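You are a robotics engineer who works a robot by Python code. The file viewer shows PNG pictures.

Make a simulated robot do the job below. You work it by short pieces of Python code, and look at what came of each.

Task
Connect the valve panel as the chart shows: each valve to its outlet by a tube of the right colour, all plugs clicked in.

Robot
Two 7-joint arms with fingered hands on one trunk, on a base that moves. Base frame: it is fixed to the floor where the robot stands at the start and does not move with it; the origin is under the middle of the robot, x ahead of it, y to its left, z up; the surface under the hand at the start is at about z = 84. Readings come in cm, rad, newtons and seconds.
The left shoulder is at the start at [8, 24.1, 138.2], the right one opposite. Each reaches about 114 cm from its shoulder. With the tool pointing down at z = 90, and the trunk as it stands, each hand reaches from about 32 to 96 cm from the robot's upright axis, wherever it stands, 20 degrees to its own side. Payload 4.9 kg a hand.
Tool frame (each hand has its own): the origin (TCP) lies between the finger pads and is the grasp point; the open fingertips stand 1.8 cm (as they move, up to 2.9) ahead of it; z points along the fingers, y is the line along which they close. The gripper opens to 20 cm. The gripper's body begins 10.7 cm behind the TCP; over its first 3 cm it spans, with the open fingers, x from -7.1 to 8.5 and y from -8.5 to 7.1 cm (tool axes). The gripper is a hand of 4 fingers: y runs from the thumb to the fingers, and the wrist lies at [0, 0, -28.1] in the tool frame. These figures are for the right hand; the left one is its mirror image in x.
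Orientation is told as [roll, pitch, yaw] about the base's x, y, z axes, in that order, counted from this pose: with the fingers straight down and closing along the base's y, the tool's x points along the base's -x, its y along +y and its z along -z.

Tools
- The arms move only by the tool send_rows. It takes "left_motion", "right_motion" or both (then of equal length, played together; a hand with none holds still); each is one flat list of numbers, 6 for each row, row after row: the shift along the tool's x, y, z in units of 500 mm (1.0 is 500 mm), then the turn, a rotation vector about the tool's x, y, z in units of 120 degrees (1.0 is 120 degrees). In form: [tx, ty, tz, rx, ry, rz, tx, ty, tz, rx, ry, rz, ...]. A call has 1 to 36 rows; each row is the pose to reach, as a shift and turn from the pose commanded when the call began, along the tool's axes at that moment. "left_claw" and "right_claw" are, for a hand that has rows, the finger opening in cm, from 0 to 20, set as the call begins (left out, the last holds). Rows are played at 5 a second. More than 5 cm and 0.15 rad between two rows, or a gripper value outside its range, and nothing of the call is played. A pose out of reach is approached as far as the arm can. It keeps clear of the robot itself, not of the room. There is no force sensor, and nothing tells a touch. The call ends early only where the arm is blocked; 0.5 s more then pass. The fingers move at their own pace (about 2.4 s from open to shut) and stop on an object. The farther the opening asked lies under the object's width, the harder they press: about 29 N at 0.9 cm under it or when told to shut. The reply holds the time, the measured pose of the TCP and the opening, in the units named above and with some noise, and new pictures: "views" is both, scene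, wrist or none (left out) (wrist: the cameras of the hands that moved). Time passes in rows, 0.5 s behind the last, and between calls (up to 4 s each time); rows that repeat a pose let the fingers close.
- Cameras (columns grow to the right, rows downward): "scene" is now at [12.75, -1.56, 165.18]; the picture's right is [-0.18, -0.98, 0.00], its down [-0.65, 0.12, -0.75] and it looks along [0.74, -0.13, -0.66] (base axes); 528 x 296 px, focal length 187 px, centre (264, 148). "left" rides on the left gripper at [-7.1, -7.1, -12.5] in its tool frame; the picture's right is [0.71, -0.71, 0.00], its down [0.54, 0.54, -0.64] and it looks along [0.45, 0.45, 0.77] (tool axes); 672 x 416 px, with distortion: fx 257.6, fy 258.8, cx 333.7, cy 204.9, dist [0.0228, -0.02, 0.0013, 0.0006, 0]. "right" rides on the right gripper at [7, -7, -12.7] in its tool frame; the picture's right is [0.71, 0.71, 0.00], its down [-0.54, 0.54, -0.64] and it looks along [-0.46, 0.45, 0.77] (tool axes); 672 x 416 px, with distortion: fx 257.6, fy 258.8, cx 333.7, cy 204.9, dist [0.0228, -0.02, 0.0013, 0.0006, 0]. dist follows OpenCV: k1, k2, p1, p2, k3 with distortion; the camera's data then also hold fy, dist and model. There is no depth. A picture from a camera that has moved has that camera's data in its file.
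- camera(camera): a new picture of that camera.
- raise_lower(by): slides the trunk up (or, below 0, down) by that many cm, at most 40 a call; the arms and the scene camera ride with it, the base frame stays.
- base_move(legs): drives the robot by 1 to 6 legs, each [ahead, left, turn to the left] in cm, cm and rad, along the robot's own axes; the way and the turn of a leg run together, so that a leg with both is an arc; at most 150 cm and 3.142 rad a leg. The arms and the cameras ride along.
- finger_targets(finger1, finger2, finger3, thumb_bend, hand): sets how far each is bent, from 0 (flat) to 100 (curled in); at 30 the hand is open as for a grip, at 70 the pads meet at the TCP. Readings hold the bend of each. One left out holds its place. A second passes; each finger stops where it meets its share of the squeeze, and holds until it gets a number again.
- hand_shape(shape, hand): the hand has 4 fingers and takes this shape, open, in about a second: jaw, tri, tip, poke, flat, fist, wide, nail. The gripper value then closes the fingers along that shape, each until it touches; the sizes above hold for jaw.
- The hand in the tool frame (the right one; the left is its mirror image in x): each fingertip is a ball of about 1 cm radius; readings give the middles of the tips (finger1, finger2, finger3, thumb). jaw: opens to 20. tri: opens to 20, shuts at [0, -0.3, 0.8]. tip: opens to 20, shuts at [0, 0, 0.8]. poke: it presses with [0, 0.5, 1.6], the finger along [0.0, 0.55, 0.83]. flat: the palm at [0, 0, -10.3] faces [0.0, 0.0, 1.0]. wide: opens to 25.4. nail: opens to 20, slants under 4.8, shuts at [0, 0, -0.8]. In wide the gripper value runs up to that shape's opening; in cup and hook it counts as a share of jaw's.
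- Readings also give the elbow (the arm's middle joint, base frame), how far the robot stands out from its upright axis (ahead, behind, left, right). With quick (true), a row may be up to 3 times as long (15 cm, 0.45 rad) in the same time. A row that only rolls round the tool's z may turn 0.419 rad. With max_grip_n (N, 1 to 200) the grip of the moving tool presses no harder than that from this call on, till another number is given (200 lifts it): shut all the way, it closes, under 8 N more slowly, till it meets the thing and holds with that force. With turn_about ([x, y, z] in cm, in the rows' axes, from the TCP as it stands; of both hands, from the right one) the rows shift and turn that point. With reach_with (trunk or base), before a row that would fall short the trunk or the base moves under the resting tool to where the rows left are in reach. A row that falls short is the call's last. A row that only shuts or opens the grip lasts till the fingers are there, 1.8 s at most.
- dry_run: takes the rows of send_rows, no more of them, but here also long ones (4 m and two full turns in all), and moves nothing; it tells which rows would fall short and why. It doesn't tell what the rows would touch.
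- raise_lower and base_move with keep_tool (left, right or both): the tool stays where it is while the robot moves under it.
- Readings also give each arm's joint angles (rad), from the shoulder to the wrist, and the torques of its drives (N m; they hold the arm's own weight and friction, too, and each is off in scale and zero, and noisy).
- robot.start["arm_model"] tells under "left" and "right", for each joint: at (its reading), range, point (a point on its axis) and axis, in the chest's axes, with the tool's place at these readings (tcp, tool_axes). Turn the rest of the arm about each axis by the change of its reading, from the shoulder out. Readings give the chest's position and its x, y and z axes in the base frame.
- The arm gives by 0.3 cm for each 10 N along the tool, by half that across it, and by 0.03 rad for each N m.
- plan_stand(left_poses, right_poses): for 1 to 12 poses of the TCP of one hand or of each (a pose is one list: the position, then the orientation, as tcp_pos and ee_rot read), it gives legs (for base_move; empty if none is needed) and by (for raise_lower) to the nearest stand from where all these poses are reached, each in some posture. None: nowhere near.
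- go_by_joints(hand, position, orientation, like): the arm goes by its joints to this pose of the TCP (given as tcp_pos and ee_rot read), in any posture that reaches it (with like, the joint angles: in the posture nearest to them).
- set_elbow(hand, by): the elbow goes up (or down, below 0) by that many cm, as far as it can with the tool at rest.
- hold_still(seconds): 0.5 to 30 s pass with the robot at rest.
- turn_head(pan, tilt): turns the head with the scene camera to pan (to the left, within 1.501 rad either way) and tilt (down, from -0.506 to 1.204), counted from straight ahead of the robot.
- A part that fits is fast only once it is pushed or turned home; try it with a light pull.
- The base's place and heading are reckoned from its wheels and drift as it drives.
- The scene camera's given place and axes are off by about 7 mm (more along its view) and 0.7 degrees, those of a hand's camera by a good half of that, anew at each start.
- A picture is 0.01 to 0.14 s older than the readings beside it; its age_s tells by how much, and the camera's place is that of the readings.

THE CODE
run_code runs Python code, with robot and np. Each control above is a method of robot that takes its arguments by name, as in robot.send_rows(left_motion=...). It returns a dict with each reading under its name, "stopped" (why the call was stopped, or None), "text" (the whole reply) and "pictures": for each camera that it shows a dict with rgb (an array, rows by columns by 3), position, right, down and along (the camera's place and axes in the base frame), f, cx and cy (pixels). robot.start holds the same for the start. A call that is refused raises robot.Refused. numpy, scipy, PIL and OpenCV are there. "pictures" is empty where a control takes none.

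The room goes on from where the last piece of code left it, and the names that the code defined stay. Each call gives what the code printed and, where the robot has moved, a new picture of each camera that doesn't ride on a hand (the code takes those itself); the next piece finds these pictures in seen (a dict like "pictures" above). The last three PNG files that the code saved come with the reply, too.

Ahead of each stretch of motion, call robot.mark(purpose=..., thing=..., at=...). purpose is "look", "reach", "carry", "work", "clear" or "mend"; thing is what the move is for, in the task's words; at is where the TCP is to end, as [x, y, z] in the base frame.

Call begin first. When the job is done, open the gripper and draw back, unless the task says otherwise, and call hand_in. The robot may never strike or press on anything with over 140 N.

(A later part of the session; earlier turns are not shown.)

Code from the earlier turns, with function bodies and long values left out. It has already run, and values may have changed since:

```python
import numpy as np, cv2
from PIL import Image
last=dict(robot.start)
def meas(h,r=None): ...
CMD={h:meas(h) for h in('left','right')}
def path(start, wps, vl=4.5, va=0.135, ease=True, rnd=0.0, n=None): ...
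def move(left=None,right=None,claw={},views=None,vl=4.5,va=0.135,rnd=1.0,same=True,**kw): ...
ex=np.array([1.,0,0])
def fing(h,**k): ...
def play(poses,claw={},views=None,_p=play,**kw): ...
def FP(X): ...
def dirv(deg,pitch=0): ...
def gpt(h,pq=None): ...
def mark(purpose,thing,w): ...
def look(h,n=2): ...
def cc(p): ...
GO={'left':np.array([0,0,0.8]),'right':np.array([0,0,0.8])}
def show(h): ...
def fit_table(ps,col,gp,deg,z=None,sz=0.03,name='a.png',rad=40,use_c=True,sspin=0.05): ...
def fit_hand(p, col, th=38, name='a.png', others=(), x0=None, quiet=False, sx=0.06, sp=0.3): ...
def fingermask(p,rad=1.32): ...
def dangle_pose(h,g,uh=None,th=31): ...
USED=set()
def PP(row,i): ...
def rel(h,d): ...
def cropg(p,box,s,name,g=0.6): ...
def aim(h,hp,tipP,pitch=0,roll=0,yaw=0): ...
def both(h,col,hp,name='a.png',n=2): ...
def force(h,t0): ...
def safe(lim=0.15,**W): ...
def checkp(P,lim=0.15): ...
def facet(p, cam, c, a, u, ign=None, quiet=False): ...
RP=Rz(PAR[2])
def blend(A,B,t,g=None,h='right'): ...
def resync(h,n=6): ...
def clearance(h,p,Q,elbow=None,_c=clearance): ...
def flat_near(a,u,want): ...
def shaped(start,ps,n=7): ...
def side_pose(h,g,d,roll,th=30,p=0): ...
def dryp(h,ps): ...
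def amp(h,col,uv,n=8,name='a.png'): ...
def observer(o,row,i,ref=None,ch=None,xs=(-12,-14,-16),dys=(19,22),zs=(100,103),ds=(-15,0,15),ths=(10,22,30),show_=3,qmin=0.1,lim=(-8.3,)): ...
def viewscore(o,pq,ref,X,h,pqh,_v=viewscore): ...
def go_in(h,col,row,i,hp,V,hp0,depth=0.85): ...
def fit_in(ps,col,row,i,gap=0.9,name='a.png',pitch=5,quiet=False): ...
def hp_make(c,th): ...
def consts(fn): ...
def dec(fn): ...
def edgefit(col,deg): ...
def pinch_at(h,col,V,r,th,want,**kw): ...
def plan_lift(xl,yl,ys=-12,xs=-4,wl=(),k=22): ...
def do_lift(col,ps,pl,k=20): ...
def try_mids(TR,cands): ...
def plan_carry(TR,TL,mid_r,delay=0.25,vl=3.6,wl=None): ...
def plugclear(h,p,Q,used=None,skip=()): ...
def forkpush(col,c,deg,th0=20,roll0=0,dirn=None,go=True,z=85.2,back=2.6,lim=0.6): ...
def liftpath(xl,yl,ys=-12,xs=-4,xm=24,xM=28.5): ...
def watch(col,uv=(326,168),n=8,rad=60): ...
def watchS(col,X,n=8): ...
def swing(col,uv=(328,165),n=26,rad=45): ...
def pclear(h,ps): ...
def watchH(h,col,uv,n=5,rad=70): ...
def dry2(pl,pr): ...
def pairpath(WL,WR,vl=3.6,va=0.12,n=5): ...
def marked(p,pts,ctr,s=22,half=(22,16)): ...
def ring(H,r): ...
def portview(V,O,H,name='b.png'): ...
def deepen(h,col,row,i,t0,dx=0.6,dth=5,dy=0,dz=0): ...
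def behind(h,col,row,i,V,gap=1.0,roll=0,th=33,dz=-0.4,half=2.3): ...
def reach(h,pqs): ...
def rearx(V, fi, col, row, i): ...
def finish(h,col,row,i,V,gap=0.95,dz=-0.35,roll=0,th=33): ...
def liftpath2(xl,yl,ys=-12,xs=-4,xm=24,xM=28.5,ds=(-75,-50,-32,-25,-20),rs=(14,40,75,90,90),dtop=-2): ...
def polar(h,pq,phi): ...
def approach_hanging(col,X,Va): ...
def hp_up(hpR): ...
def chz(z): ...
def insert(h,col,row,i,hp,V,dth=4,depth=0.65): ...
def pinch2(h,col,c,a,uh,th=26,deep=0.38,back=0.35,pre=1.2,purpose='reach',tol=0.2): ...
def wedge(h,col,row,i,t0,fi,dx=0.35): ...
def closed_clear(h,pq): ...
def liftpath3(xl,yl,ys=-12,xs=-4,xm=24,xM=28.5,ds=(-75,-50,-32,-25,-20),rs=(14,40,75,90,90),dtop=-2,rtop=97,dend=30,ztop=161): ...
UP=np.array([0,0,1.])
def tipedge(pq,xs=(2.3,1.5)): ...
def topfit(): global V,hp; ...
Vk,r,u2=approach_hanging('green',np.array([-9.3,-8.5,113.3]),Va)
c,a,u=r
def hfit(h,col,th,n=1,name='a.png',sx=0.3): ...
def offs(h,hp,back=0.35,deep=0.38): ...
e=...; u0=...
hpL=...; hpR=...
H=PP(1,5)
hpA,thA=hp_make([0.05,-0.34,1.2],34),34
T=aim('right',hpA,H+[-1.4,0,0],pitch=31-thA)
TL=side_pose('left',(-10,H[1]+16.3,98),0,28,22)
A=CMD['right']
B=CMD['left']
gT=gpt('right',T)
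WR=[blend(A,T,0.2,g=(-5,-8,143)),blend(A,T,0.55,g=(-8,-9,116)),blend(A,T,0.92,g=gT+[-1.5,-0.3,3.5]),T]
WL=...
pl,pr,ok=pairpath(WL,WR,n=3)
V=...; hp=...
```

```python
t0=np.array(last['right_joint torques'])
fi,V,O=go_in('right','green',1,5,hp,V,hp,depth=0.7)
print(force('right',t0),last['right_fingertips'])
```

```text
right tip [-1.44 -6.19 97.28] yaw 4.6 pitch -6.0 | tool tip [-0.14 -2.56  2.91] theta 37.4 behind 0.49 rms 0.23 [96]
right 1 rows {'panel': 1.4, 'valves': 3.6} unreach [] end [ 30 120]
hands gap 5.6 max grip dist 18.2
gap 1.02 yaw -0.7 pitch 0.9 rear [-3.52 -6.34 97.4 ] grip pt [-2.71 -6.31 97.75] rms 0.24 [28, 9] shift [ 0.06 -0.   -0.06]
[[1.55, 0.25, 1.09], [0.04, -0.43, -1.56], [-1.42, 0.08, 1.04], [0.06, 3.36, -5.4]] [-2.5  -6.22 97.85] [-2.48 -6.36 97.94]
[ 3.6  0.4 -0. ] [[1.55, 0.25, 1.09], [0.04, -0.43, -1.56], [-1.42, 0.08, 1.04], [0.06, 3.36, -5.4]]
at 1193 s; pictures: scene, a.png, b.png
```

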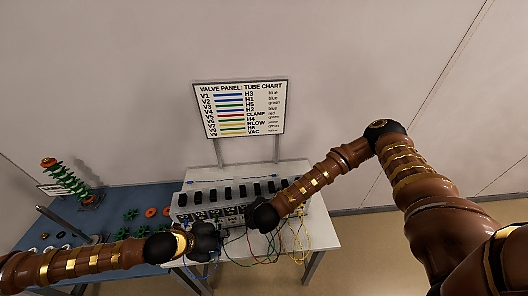

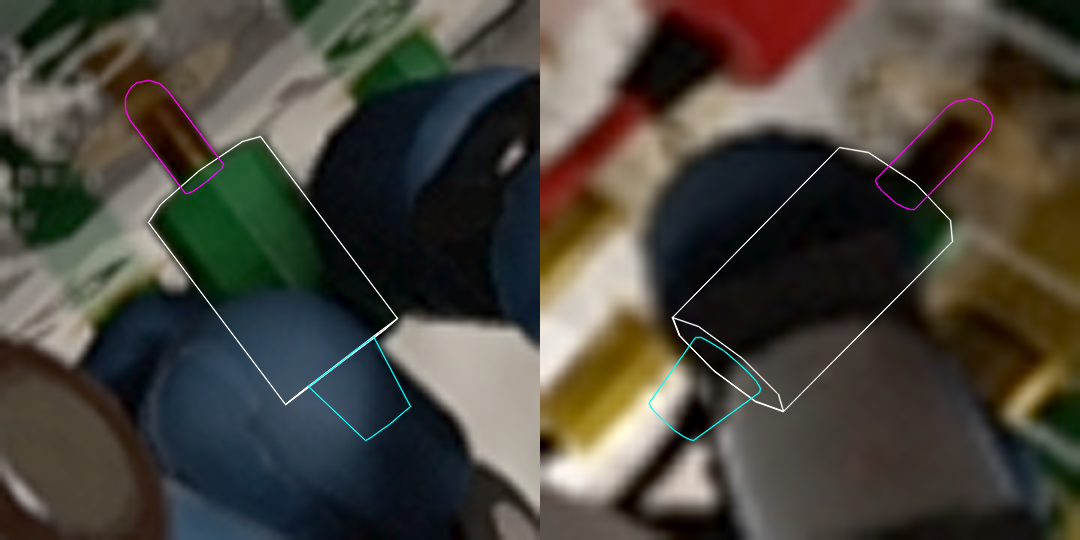

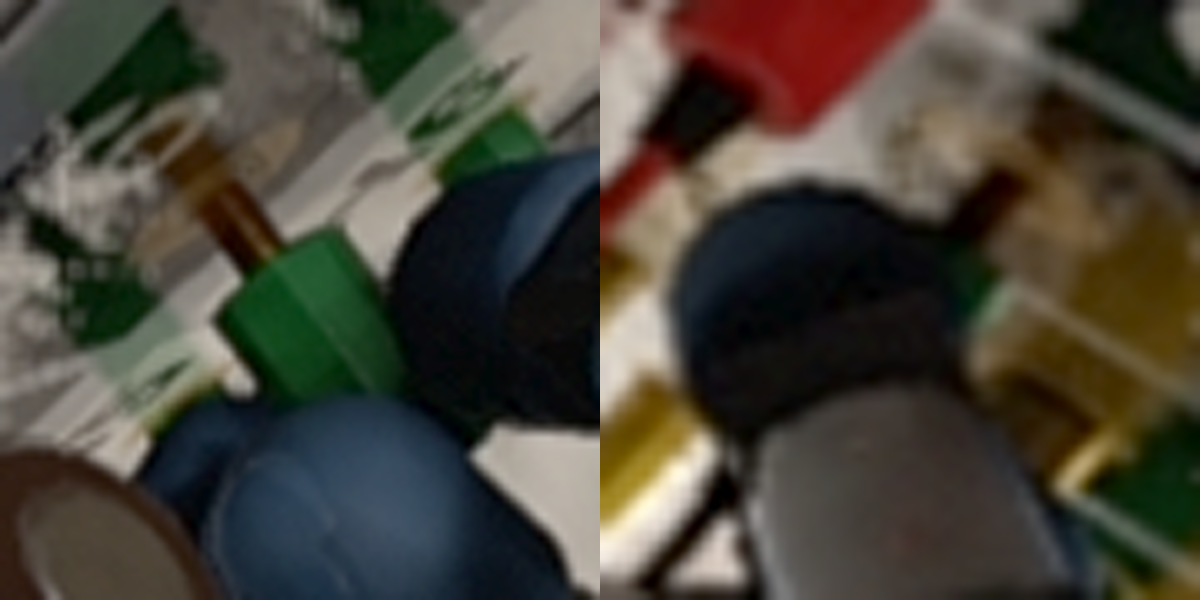

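```python
w=[rel('right',(0.18,0,-0.2))]; safe(0.1,right=w)
mark('work','green tube, plug in V6',w); move(right=w,vl=0.3,max_grip_n=15)
F=force('right',t0); V=look('right',1);O=look('left',1)
fi=fit_in([V,O],'green',1,5,gap=1.0,pitch=3); print(F,last['right_fingertips'])
assert fi['gap']<1.12 and F[0]>2.5
fi,V,O=finish('right','green',1,5,V,gap=1.0,th=32)
print(USED,last['left_fingertips'])
```

```text
right 1 rows {'panel': 1.2, 'valves': 3.4} unreach [] end [ 30 120]
hands gap 5.7 max grip dist 18.3
gap 0.97 yaw -0.8 pitch 4.9 rear [-3.46 -6.33 97.16] grip pt [-2.58 -6.24 97.45] rms 0.23 [29, 8] shift [ 0.01 -0.03 -0.07]
[ 4.7  0.6 -0.8] [[1.55, 0.25, 1.09], [0.04, -0.43, -1.56], [-1.45, 0.19, 1.01], [0.0, 3.31, -5.25]]
right 1 rows {'panel': 3.3, 'valves': 5.6} unreach [] end [ 30 120]
hands gap 4.7 max grip dist 17.6
right [62.0, 81.0, 64.0, 100.0] [[2.68, 0.02, 1.07], [0.01, -0.44, -1.54], [-2.31, -0.05, 0.85], [0.01, 3.32, -5.46]] 6.2
gap 1.01 yaw -0.6 pitch 5.9 rear [-3.49 -6.35 97.1 ] grip pt [-4.43 -6.24 96.75] rms 0.34 [79, 39] shift [ 0.04  0.04 -0.2 ]
cover 1.0
right [69.0, 81.0, 70.0, 100.0] [[1.1, -0.02, 0.83], [0.01, -0.41, -1.63], [-0.93, -0.01, 0.67], [-0.02, 3.31, -5.28]] 5.57
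right off by [-0.32  0.64 -0.23] [ 0.01 -0.    0.01]
force [14.3 -1.3  0.7] [1.1, 0.18, 0.77] [-1.02, 0.34, 0.74]
gap 0.08 yaw 1.3 pitch -0.3 rear [-2.58 -6.45 97.48] grip pt [-3.12 -6.35 97.56] rms 0.24 [61, 35] shift [-0.07  0.07 -0.08]
right off by [ 0.01  0.03 -0.35] [ 0.   -0.01  0.01]
gap 0.09 yaw 1.9 pitch -2.3 rear [-2.59 -6.49 97.58] grip pt [-3.94 -6.5  97.57] rms 0.29 [67, 38] shift [-0.07  0.03 -0.01]
tips [1.02, -0.6, 0.62] [-1.05, -0.42, 0.66]
rear [-2.44, -2.48, -2.42]
{(0, 7), (1, 2), (0, 4), (1, 5), (1, 8), (1, 4), (0, 6), (0, 2), (1, 7), (0, 5), (1, 0), (1, 6), (0, 8)} [[-1.51, -0.17, 1.03], [-0.15, -0.36, -1.48], [1.53, -0.08, 0.99], [-0.01, 3.43, -5.34]]
at 1202 s; pictures: scene, c.png, a.png, b.png
```

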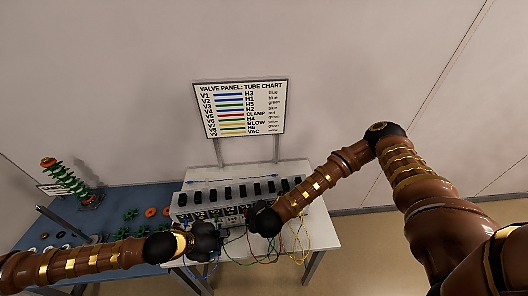

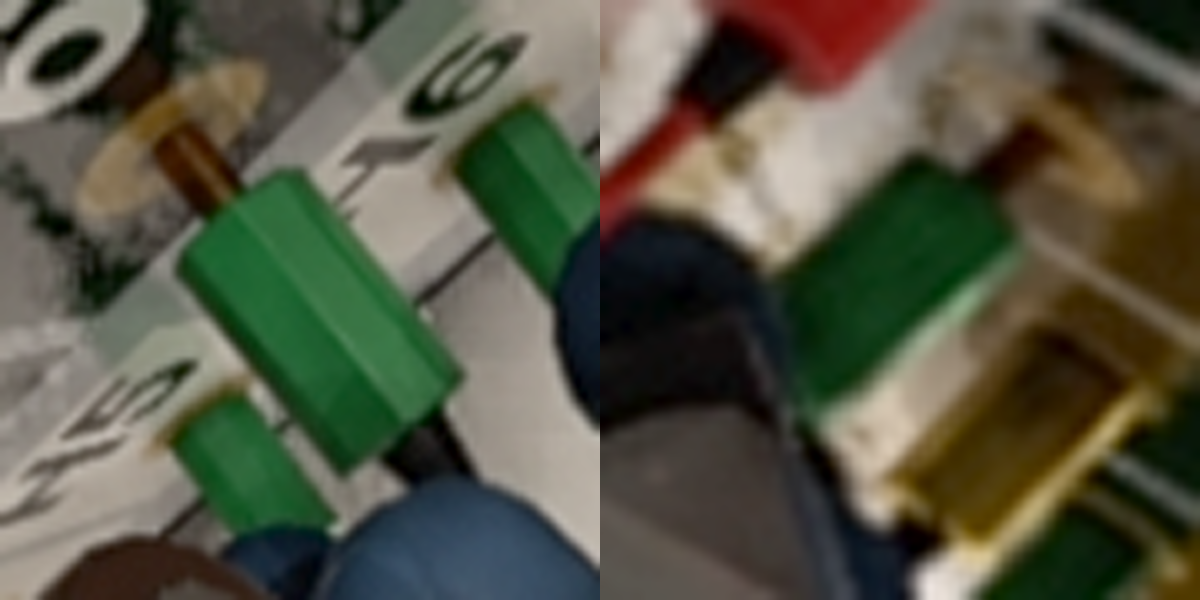

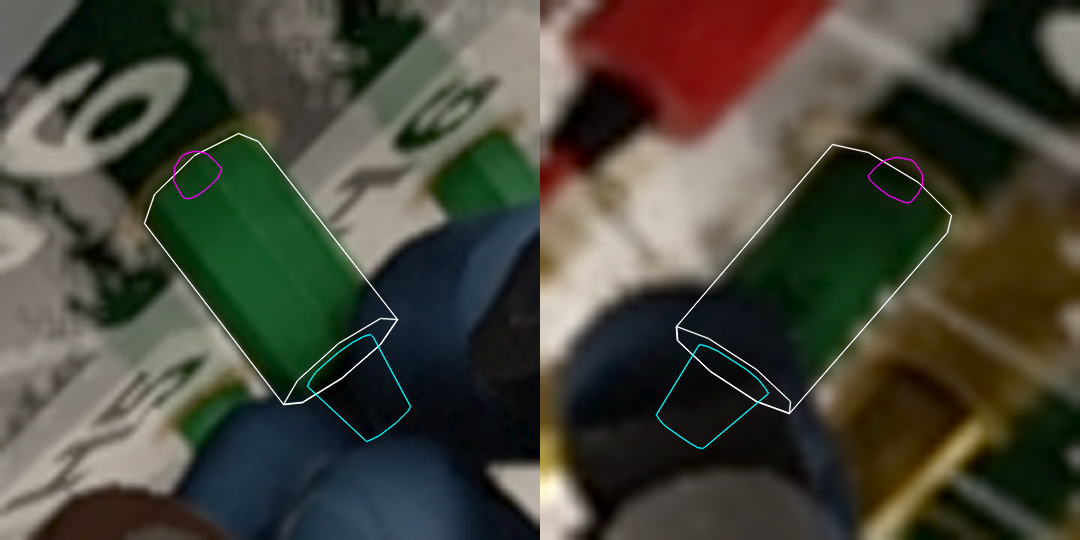

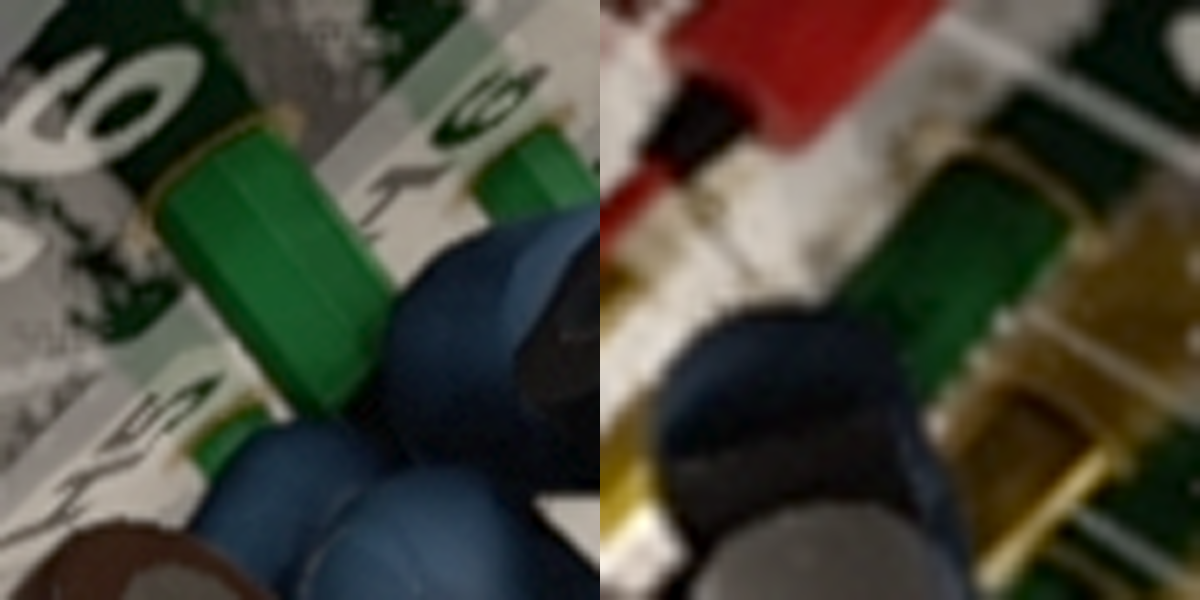

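```python
hpL=fit_hand(O,'green',20,sp=0.1,sx=0.1,x0=list(hpL['c'])+[0,0,0],name='a.png')
thL=np.degrees(np.arcsin(hpL['a'][2]))
H=PP(0,3)
T=aim('left',hpL,H+[-1.4,0,0],pitch=30-thL)
TR=side_pose('right',(-13,H[1]-18,99.5),0,0,18)
A=CMD['right'];B=CMD['left']; gT=gpt('left',T); gA=gpt('right',A)
WR=[blend(A,TR,0.3,g=gA+[-2.0,-0.3,2.6]),blend(A,TR,0.8,g=(-11,-10.5,100.3)),TR,TR]
WL=[B,blend(B,T,0.4,g=(-8.5,8.5,96),h='left'),blend(B,T,0.92,g=gT+[-0.6,0,2.8],h='left'),T]
pl,pr,ok=pairpath(WL,WR,n=3,vl=3.0)
print(gT,ok)
Image.fromarray(O['rgb']).resize((1344,832)).save('b.png')
cropg(seen['scene'],(170,170,330,290),7,'c.png',g=0.9)
```

```text
left c [ 0.03 -0.58  1.07] tip [-0.02 -3.12  1.98] theta 19.7 yaw 1.1 spin 42 pinch behind/above 0.45 -0.09 rms 0.22 n 120 sd [0.05 0.03 0.1 ] [0.8 1.4]
left 11 rows {'panel': 3.4, 'valves': 5.6, 'table': 3.3} unreach []
right 11 rows {'panel': 3.1, 'valves': 5.2} unreach []
hands gap 4.0 max grip dist 22.7
True True {(1, 2): (3.8, -0.3), (1, 4): (3.7, -0.1), (0, 4): (1.9, 1.3), (0, 2): (1.7, 1.2)} {(1, 5): (1.4, 1.5), (1, 4): (2.2, 2.1), (1, 6): (2.0, 1.8)}
[-4.69  6.43 88.48] True
at 1202 s; pictures: scene, a.png, b.png, c.png
```

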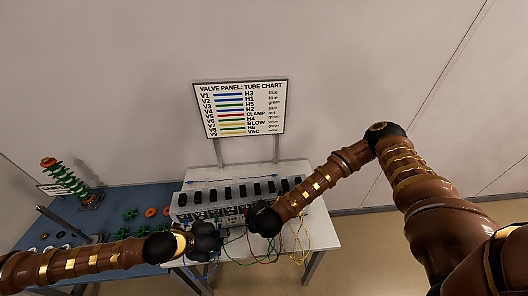

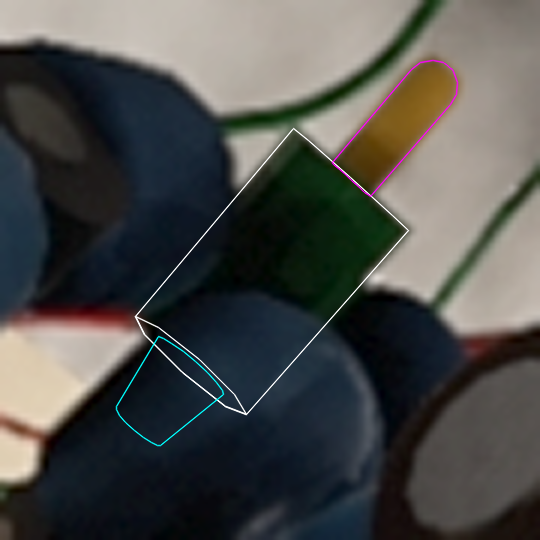

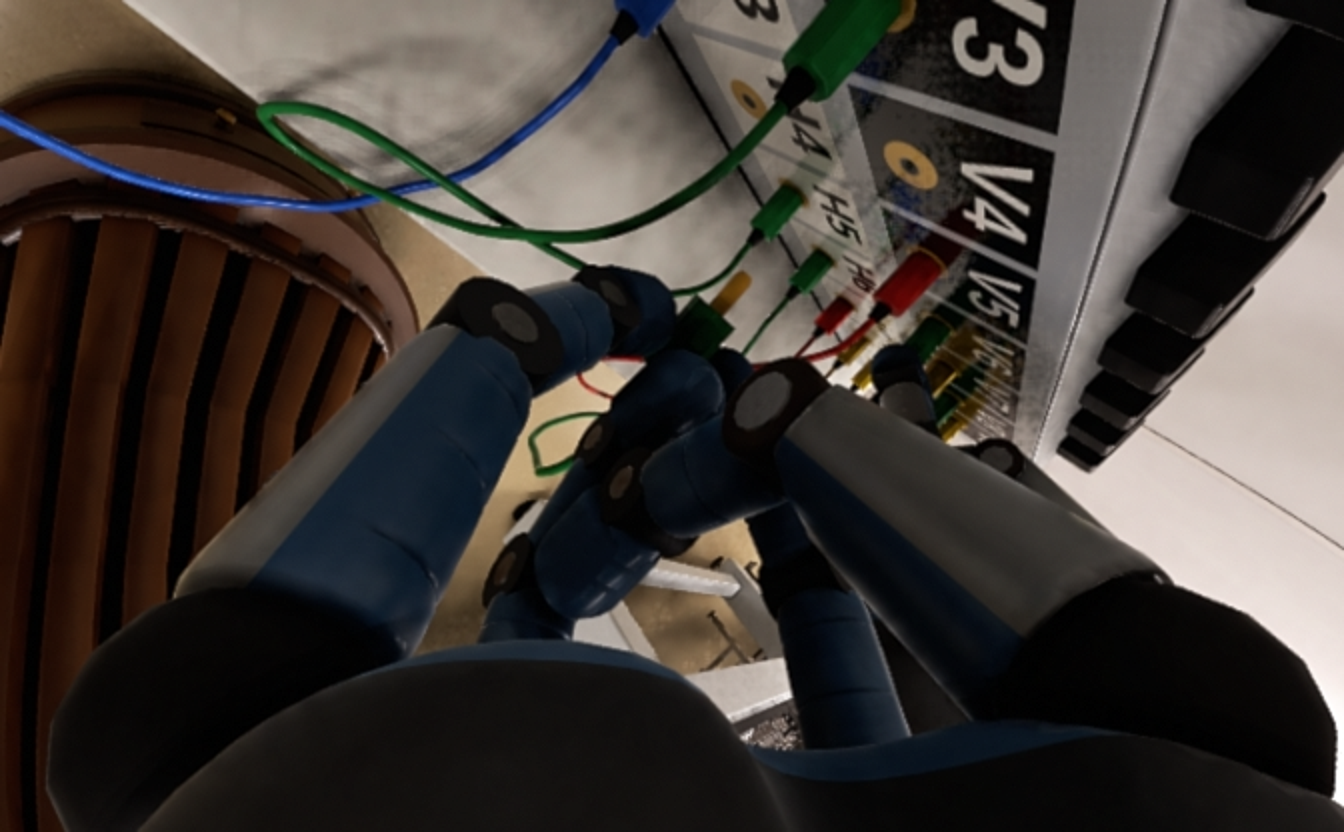

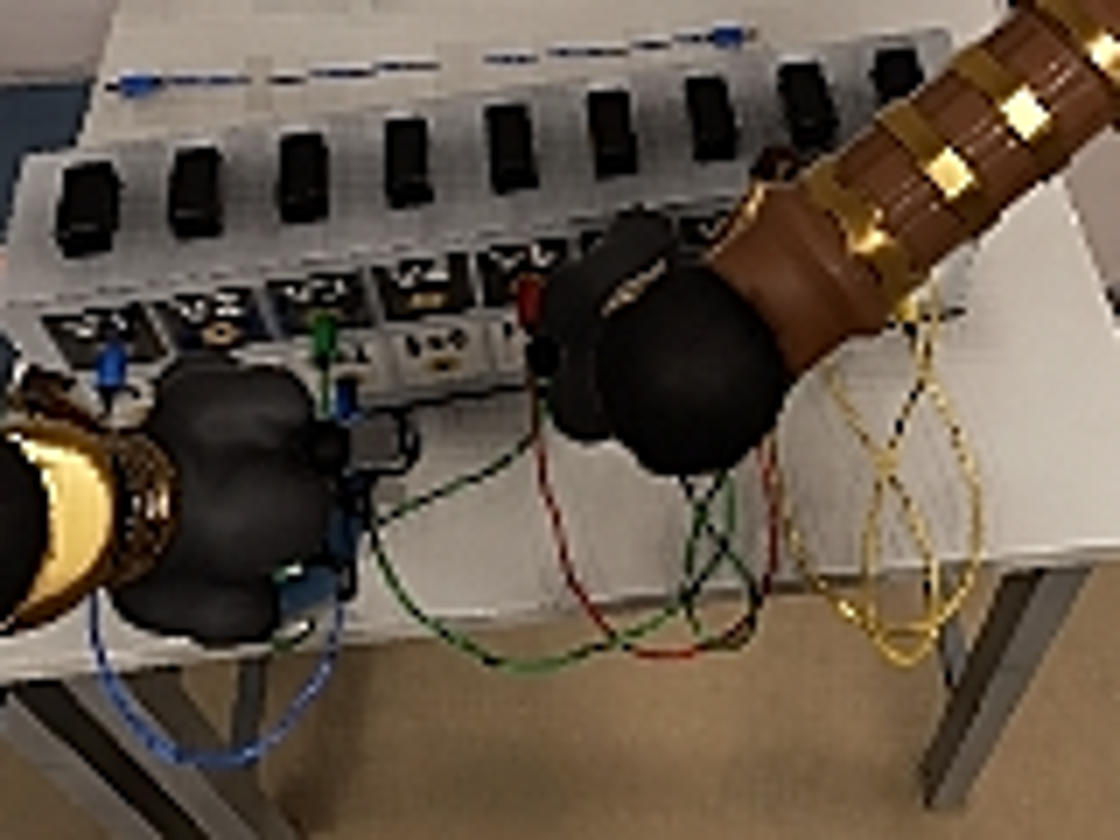

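```python
WL=[B,blend(B,T,0.55,g=(-8.5,7.3,96.5),h='left'),blend(B,T,0.95,g=gT+[-0.6,0,2.8],h='left'),T]
pl,pr,ok=pairpath(WL,WR,n=3,vl=3.0)
if ok:
    mark('clear','green tube, plug in V6',pr)
    fing('right',finger1=65.5,finger3=65.5)
    mark('carry','green tube to H4',pl)
    play({'left':pl,'right':pr},max_grip_n=15)
    hp,V,O=both('left','green',hpL); portview(V,O,H)
    print(H); show('left')
```

```text
left 11 rows {'panel': 3.4, 'valves': 5.6, 'table': 3.3} unreach []
right 11 rows {'panel': 3.1, 'valves': 5.2} unreach []
hands gap 3.7 max grip dist 22.7
True True {(1, 2): (3.7, -0.2), (1, 4): (3.7, -0.0), (0, 4): (1.9, 1.3), (0, 2): (1.7, 1.2)} {(1, 5): (1.4, 1.5), (1, 4): (2.2, 2.1), (1, 6): (2.0, 1.8)}
right [65.0, 81.0, 65.0, 100.0] [[2.17, -0.04, 0.81], [0.06, -0.57, -1.52], [-2.3, -0.05, 0.77], [-0.02, 3.31, -5.28]] 5.79
left tip [-1.48  6.69 89.23] yaw 2.2 pitch 10.6 | tool tip [-0.13 -3.18  1.9 ] theta 19.4 behind 0.48 rms 0.28 [120, 59]
[ 0.    6.39 89.02]
left grip [-4.62  6.66 88.63] q [ 0.67  1.15 -2.24  2.15  0.3  -1.42 -1.32] elbow [-16.5   46.06 126.74] tips [[-1.51, -0.17, 1.03], [-0.15, -0.36, -1.48], [1.53, -0.08, 0.99], [-0.09, 3.53, -5.34]]
at 1207 s; pictures: scene, a.png, b.png
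```

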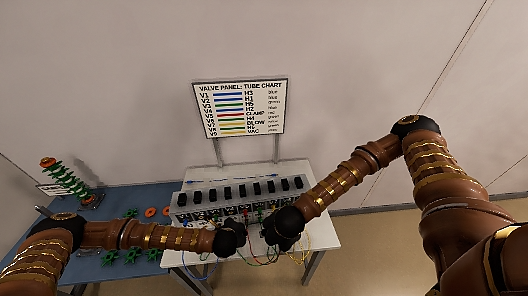

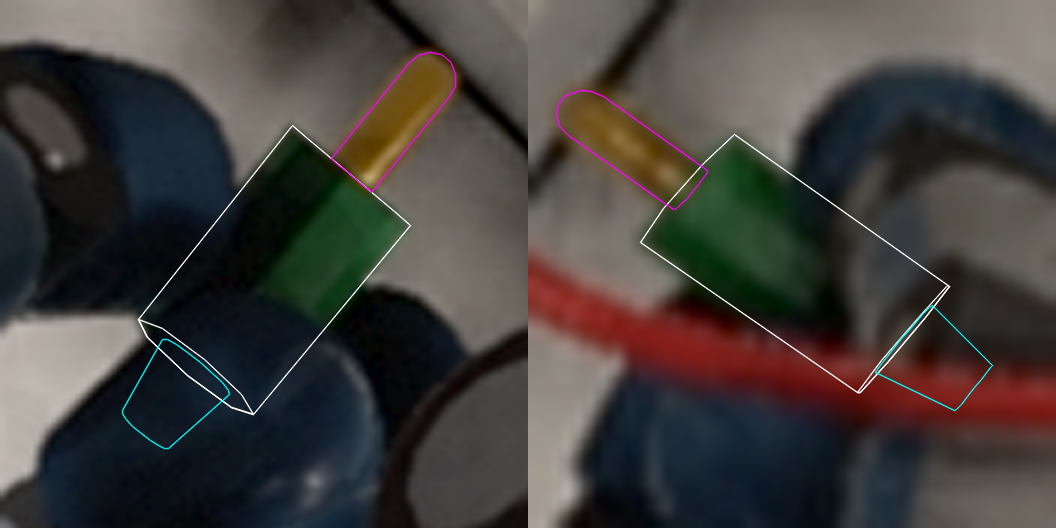

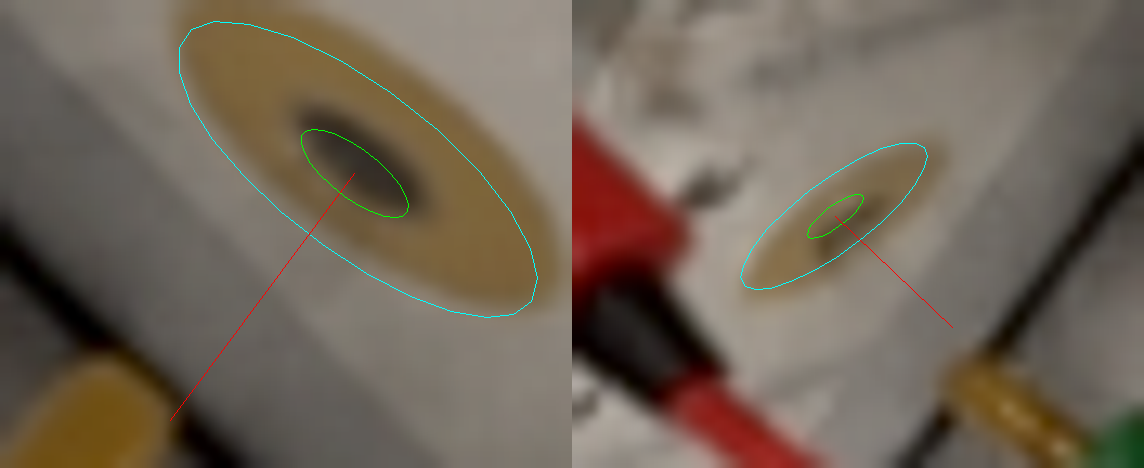

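```python
t0=np.array(last['left_joint torques'])
fi,V,O=go_in('left','green',0,3,hp,V,hp,depth=0.75)
print(force('left',t0),last['left_fingertips'])
```

```text
left tip [-1.52  6.76 89.39] yaw 2.4 pitch 11.4 | tool tip [-0.2  -3.22  1.74] theta 18.6 behind 0.47 rms 0.23 [121]
left 1 rows {'panel': 1.2, 'valves': 3.4, 'table': 3.8} unreach [] end [ 30 120]
hands gap 5.0 max grip dist 23.2
gap 1.00 yaw 0.2 pitch 6.1 rear [-3.48  6.37 88.66] grip pt [-2.76  6.37 88.95] rms 0.26 [27, 11] shift [-0.09  0.04 -0.09]
[[-1.5, 0.11, 0.97], [-0.15, -0.36, -1.48], [1.42, 0.07, 0.99], [0.06, 3.32, -5.29]] [-2.46  6.33 89.13] [-2.45  6.22 88.91]
[4.1 0.1 1. ] [[-1.5, 0.11, 0.97], [-0.15, -0.36, -1.48], [1.42, 0.07, 0.99], [0.06, 3.32, -5.29]]
at 1209 s; pictures: scene, a.png, b.png
```

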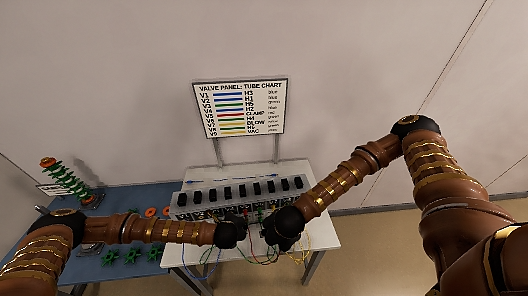

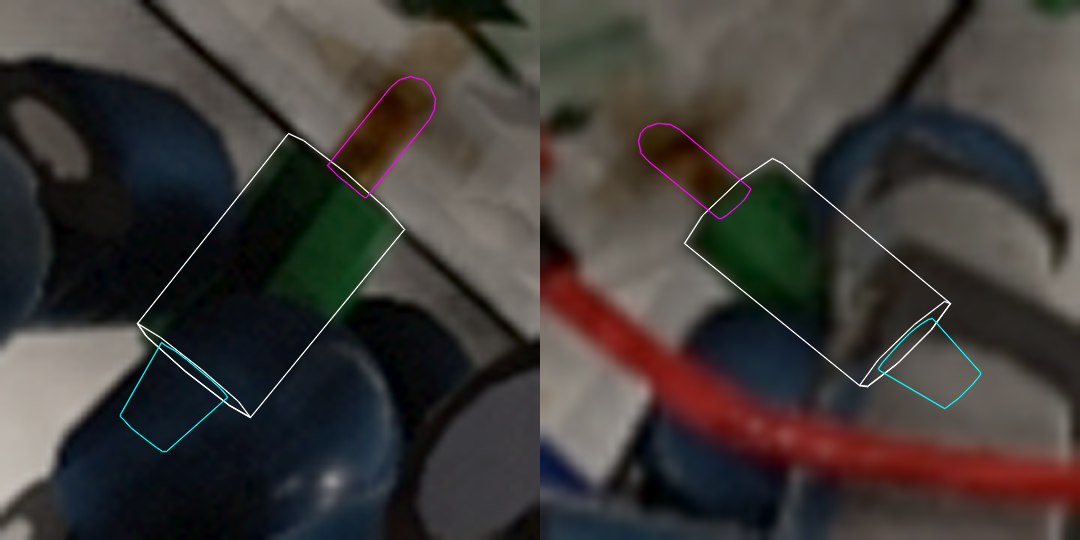

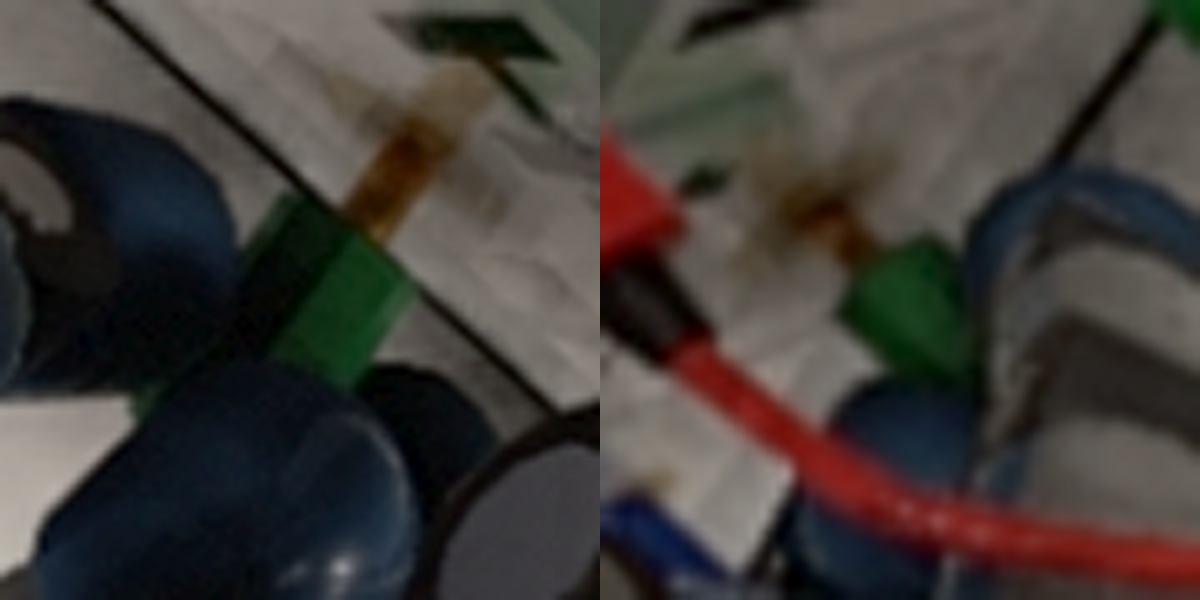

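```python
fi,V,O=finish('left','green',0,3,V,gap=1.0,th=32)
print(sorted(USED))
```

```text
left 1 rows {'panel': 3.2, 'valves': 5.8, 'table': 3.6} unreach [] end [ 30 120]
hands gap 4.3 max grip dist 22.7
left [63.0, 81.0, 64.0, 100.0] [[-2.59, 0.05, 1.04], [-0.1, -0.46, -1.53], [2.3, 0.0, 0.86], [0.06, 3.32, -5.29]] 6.06
gap 1.01 yaw 1.2 pitch 3.9 rear [-3.5   6.31 88.79] grip pt [-4.28  6.57 88.87] rms 0.21 [75, 35] shift [-0.01  0.   -0.01]
cover 1.0
left off by [0.29 0.12 0.14] [-0. -0. -0.]
left [69.0, 81.0, 70.0, 100.0] [[-1.27, -0.03, 1.01], [-0.02, -0.67, -1.59], [0.89, 0.09, 0.63], [0.06, 3.32, -5.29]] 5.6
left off by [-0.34  0.5   0.2 ] [ 0.    0.01 -0.  ]
force [16.5 -0.9 -7.5] [-1.09, 0.3, 0.75] [0.97, 0.16, 0.73]
gap -0.02 yaw 0.6 pitch 0.3 rear [-2.48  6.35 89.  ] grip pt [-3.01  6.25 89.01] rms 0.26 [65, 36] shift [-0.03  0.09  0.  ]
gap 0.02 yaw -0.7 pitch -3.7 rear [-2.51  6.42 89.19] grip pt [-3.88  6.35 88.85] rms 0.25 [69, 37] shift [-0.01  0.03  0.01]
tips [-1.17, -0.58, 0.7] [0.87, -0.63, 0.58]
rear [-2.42, -2.4, -2.34]
[(0, 2), (0, 3), (0, 4), (0, 5), (0, 6), (0, 7), (0, 8), (1, 0), (1, 2), (1, 4), (1, 5), (1, 6), (1, 7), (1, 8)]
at 1217 s; pictures: scene, c.png, a.png, b.png
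```

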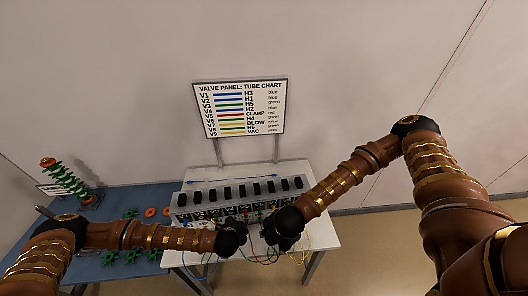

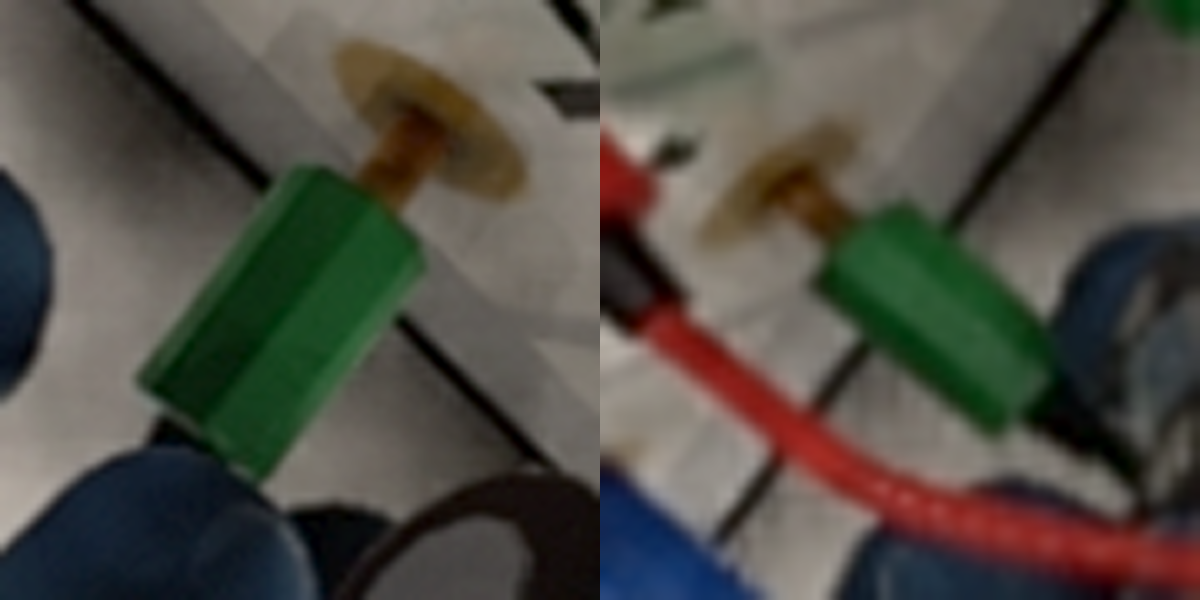

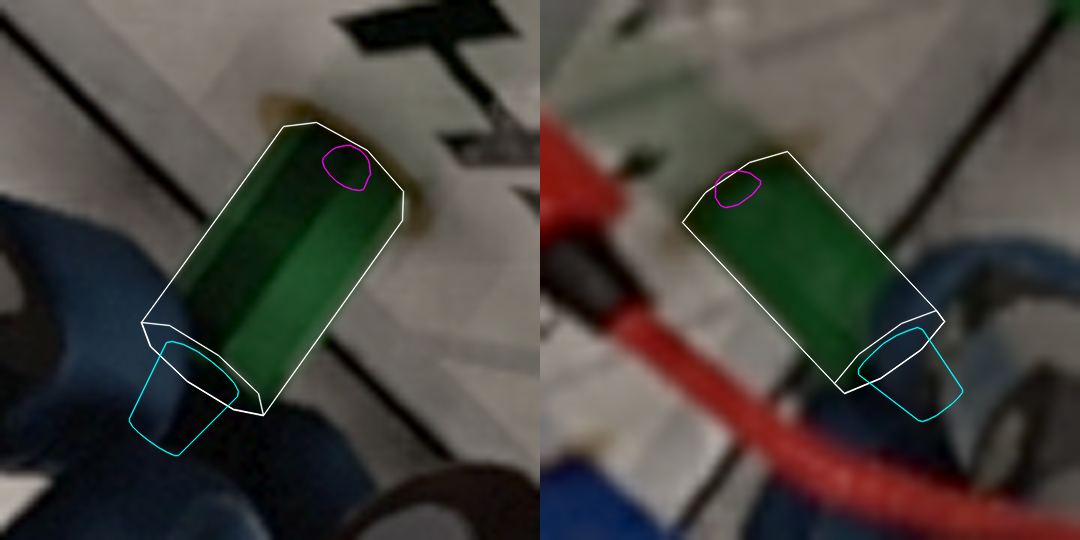

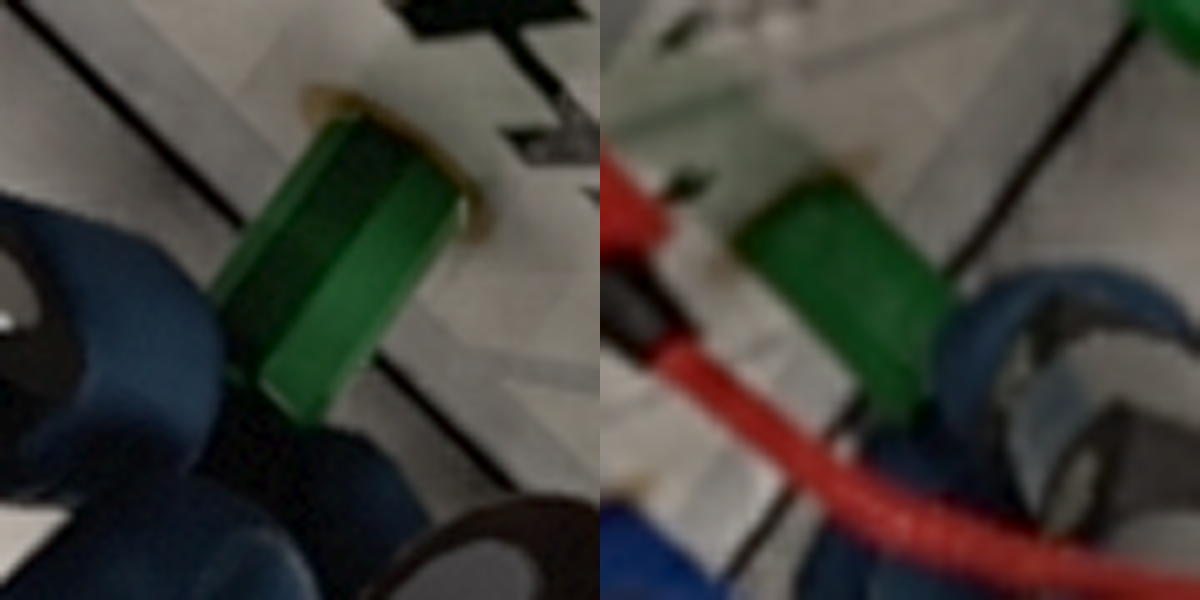

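```python
A=CMD['right'];B=CMD['left']; gB=gpt('left',B)
TL=dangle_pose('left',(-9.6,7.3,113.5),th=28)
for th0,ro in [(15,3),(20,3),(12,6)]:
    TR=side_pose('right',(28.5,-15.3,89.5),-92,ro,th0)
    print(th0,ro,{k:round(float(v),1) for k,v in clearance('right',*TR).items() if v<8},reach('right',[blend(A,TR,0.3,g=(-6,-15,114)),blend(A,TR,0.7,g=(16,-18,115)),TR]))
TR=side_pose('right',(28.5,-15.3,89.5),-92,3,16)
WR=[blend(A,TR,0.08,g=(-11,-13,108)),blend(A,TR,0.35,g=(0,-17,115)),blend(A,TR,0.85,g=(23,-17,113)),blend(A,TR,1.0,g=(27,-16,100)),TR]
WL=[blend(B,TL,0.0,g=gB+[-2.2,0,3.5],h='left'),blend(B,TL,0.1,g=(-9.5,6.6,101),h='left'),blend(B,TL,0.7,g=(-10.5,7.3,111),h='left'),TL,TL]
pl,pr,ok=pairpath(WL,WR,n=3,vl=4.2)
```

```text
15 3 {'table': 4.2, 'wall': 4.3, 'chart': 5.6, 'posts': 4.6} True
20 3 {'table': 4.2, 'wall': 4.3, 'chart': 5.6, 'posts': 5.0} True
12 6 {'panel': 7.3, 'table': 4.1, 'wall': 4.6, 'chart': 7.0, 'posts': 4.5} True
left 29 rows {'panel': 3.0, 'valves': 5.6, 'table': 4.2} unreach []
right 29 rows {'valves': 4.8, 'table': 4.2, 'wall': 4.3, 'chart': 3.4, 'posts': 4.7} unreach []
hands gap 4.4 max grip dist 50.4
True True {(1, 2): (3.5, -0.7), (0, 4): (1.6, 1.5), (0, 3): (1.4, 1.4), (1, 4): (3.5, -0.5), (0, 2): (1.8, 1.7)} {}
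at 1217 s; pictures: scene
```

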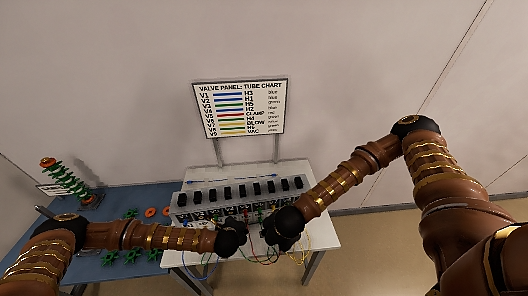

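```python
mark('clear','green tube, plug in H4',pl)
fing('left',finger1=65.5,finger3=65.5)
mark('reach','blue tube, its plug',pr)
play({'left':pl,'right':pr},max_grip_n=15)
resync('right')
V=look('right',3)
c,deg=fit_table([V],'blue',np.array([28.3,-19.6,84.72]),-93,z=84.72)
print(c,deg); show('right')
Image.fromarray(V['rgb']).resize((1344,832)).save('b.png')
```

```text
left [65.0, 81.0, 65.0, 100.0] [[-2.22, -0.02, 0.82], [-0.06, -0.67, -1.6], [2.28, -0.05, 0.85], [0.06, 3.32, -5.29]] 5.76
left off by [0.18 0.16 0.29] [-0.01  0.01 -0.  ]
resync right [ 0.2   0.06 -0.02] [-0.4 -0.3 -0.1]
blue [ 28.52 -19.43  84.72] yaw -94.1 pitch/spin [-0.1  0.2] rms px 0.36 n 138
[ 28.52 -19.43  84.72] -94.1173866455398
right grip [ 28.76 -15.36  89.43] q [ 0.14  1.28 -1.85  0.72 -1.83  1.3   2.33] elbow [ -6.47 -26.21 133.83] tips [[2.17, -0.04, 0.81], [0.06, -0.46, -1.51], [-2.13, -0.12, 0.83], [-0.04, 3.24, -5.34]]
at 1225 s; pictures: scene, a.png, b.png
```

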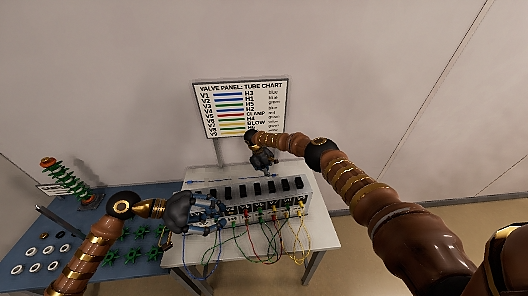

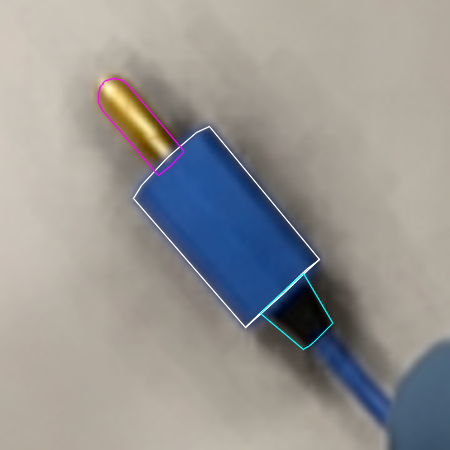

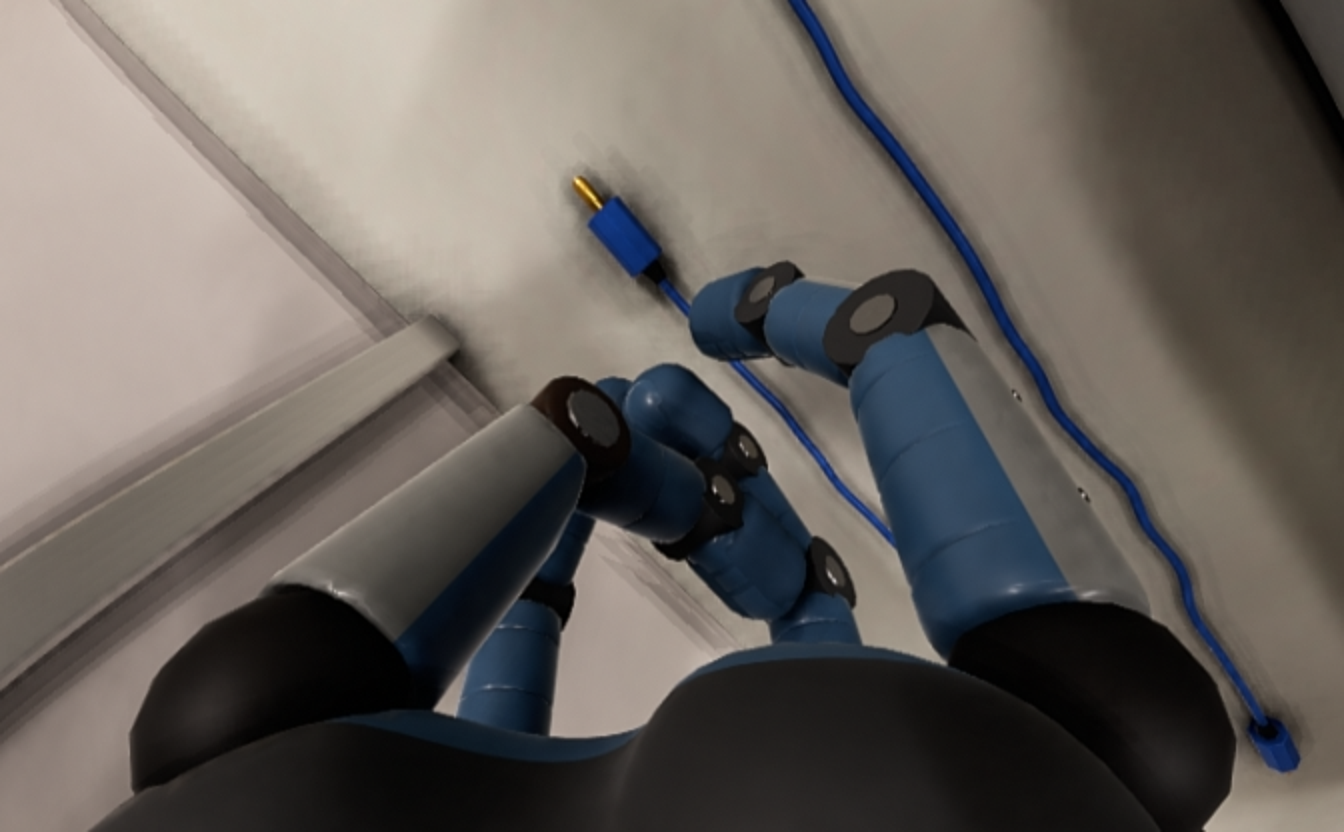

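```python
def yedge(x): return -44.05-0.064*(x-28.5)
g1=forkpush('blue',c,deg,th0=17,roll0=0,dirn=-94.5)
fing('right',finger1=63.5,finger3=63.5)
V,r=edgefit('blue',-94.5)
c,a,u=r
u2=facet(V,cc(V),FP(c),RP@a,RP@u,fingermask(V))
print(flat_near(a,u,UP),flat_near(a,u2[0]@RP,UP)); show('right')
Image.fromarray(V['rgb']).resize((1344,832)).save('b.png')
```

```text
fork [ 28.71 -16.83  85.2 ] -> [ 26.59 -43.78  85.2 ]
right 9 rows {'table': 0.1, 'wall': 3.7, 'chart': 3.6, 'posts': 0.7} unreach [1] end [ 30 120]
hands gap 30.5 max grip dist 68.9
Traceback (most recent call last):
  File "code373", line 2, in <module>
    g1=forkpush('blue',c,deg,th0=17,roll0=0,dirn=-94.5)
  File "code237", line 12, in forkpush
    safe(lim,right=w1+w2); assert dryok(right=w1+w2)
    ~~~~^^^^^^^^^^^^^^^^^
  File "code115", line 8, in safe
    assert ok,'not safe'
           ^^
AssertionError: not safe
at 1225 s; pictures: none, as the robot has not moved
```

```python
def forkplan(c,deg,dirn,th0,roll0,rollm,ym,z=85.2,back=2.6,th1=20):
    a=dirv(deg); g0=np.array(c)-a*back; b=dirv(dirn)
    zz=lambda ro:z+1.1*np.sin(np.radians(abs(ro)))
    g0[2]=zz(roll0); t=(yedge(g0[0])+0.15-g0[1])/b[1]
    for _ in range(3): t=(yedge((g0+b*t)[0])+0.15-g0[1])/b[1]
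    g1=g0+b*t; g1[2]=z; gm=g0+b*(ym-g0[1])/b[1]; gm[2]=zz(rollm)
    w1=[side_pose('right',g0+[0,0,1.6],deg,roll0,th0),side_pose('right',g0,deg,roll0,th0)]
    w2=[side_pose('right',gm,(deg+dirn)/2,rollm,0.5*(th0+th1)),side_pose('right',g1,(deg+dirn)/2,0,th1)]
    return w1,w2,g1
for th0,ro in [(17,6),(13,6),(13,9)]:
    w1,w2,g1=forkplan(c,deg,-96,th0,ro,ro,-34)
    ps=path(CMD['right'],w1+w2,1.5,0.07,rnd=0.6)
    print(th0,ro,g1,checkp({'right':ps},0.6),dryp('right',ps))
```

```text
right 23 rows {'table': -0.1, 'wall': 4.2, 'chart': 5.0, 'posts': 1.3} unreach []
hands gap 29.0 max grip dist 68.3
17 6 [ 25.88 -43.73  85.2 ] True True
right 23 rows {'table': -0.1, 'wall': 4.2, 'chart': 5.0, 'posts': 1.3} unreach []
hands gap 29.3 max grip dist 68.3
13 6 [ 25.88 -43.73  85.2 ] True True
right 23 rows {'panel': 5.4, 'table': -0.2, 'wall': 4.2, 'chart': 5.3, 'posts': 1.7} unreach []
hands gap 28.8 max grip dist 68.3
13 9 [ 25.88 -43.73  85.2 ] True True
at 1225 s; pictures: scene
```

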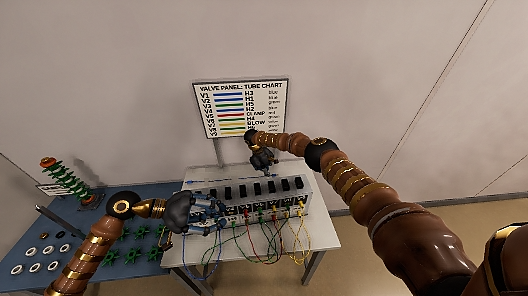

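```python
w1,w2,g1=forkplan(c,deg,-96,16,6,6,-34)
ps=path(CMD['right'],w1+w2,1.5,0.07,rnd=0.6)
cl=[closed_clear('right',pq) for pq in ps]; print({k:min(c_.get(k,9) for c_ in cl) for k in ('table','posts','chart','wall')})
assert min(c_.get('table',9) for c_ in cl)>-0.05 and dryp('right',ps)
mark('reach','blue tube, its plug',w1)
fing('right',finger1=69.2,finger3=69.2)
move(right=w1,vl=1.6,rnd=0.6)
mark('work','blue tube, slide its plug to the table edge',w2)
move(right=w2,vl=1.3)
fing('right',finger1=63.5,finger3=63.5)
V,r=edgefit('blue',-95)
c,a,u=r
u2=facet(V,cc(V),FP(c),RP@a,RP@u,fingermask(V))
print(flat_near(a,u,UP),flat_near(a,u2[0]@RP,UP)); show('right')
Image.fromarray(V['rgb']).resize((1344,832)).save('b.png')
```

```text
{'table': 0.0, 'posts': 2.0, 'chart': 5.0, 'wall': 4.9}
right [69.0, 80.0, 69.0, 100.0] [[1.27, 0.02, 0.81], [0.0, -0.49, -1.52], [-1.19, 0.02, 0.9], [-0.04, 3.24, -5.34]] 5.54
right [64.0, 81.0, 64.0, 100.0] [[2.53, -0.14, 0.76], [0.06, -0.53, -1.58], [-2.47, 0.02, 0.69], [0.0, 3.27, -5.4]] 5.94
blue [ 25.54 -45.7   84.19] a [-0.08 -0.97 -0.21] u [-0.74 -0.08  0.66] rms 0.08 n 146 sd [0.02 0.03 0.09] [0.2 1.3 7.3]
facet: turn -3.4 contrast 1.8 rows 15
[-0.06 -0.21  0.98] [ 0.   -0.21  0.98]
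right grip [ 25.94 -43.97  85.14] q [ 0.47  1.24 -1.93  0.68 -1.85  1.23  2.05] elbow [-10.22 -39.43 131.58] tips [[2.53, -0.14, 0.76], [0.06, -0.53, -1.58], [-2.47, 0.02, 0.69], [0.0, 3.27, -5.4]]
at 1234 s; pictures: scene, a.png, b.png
```

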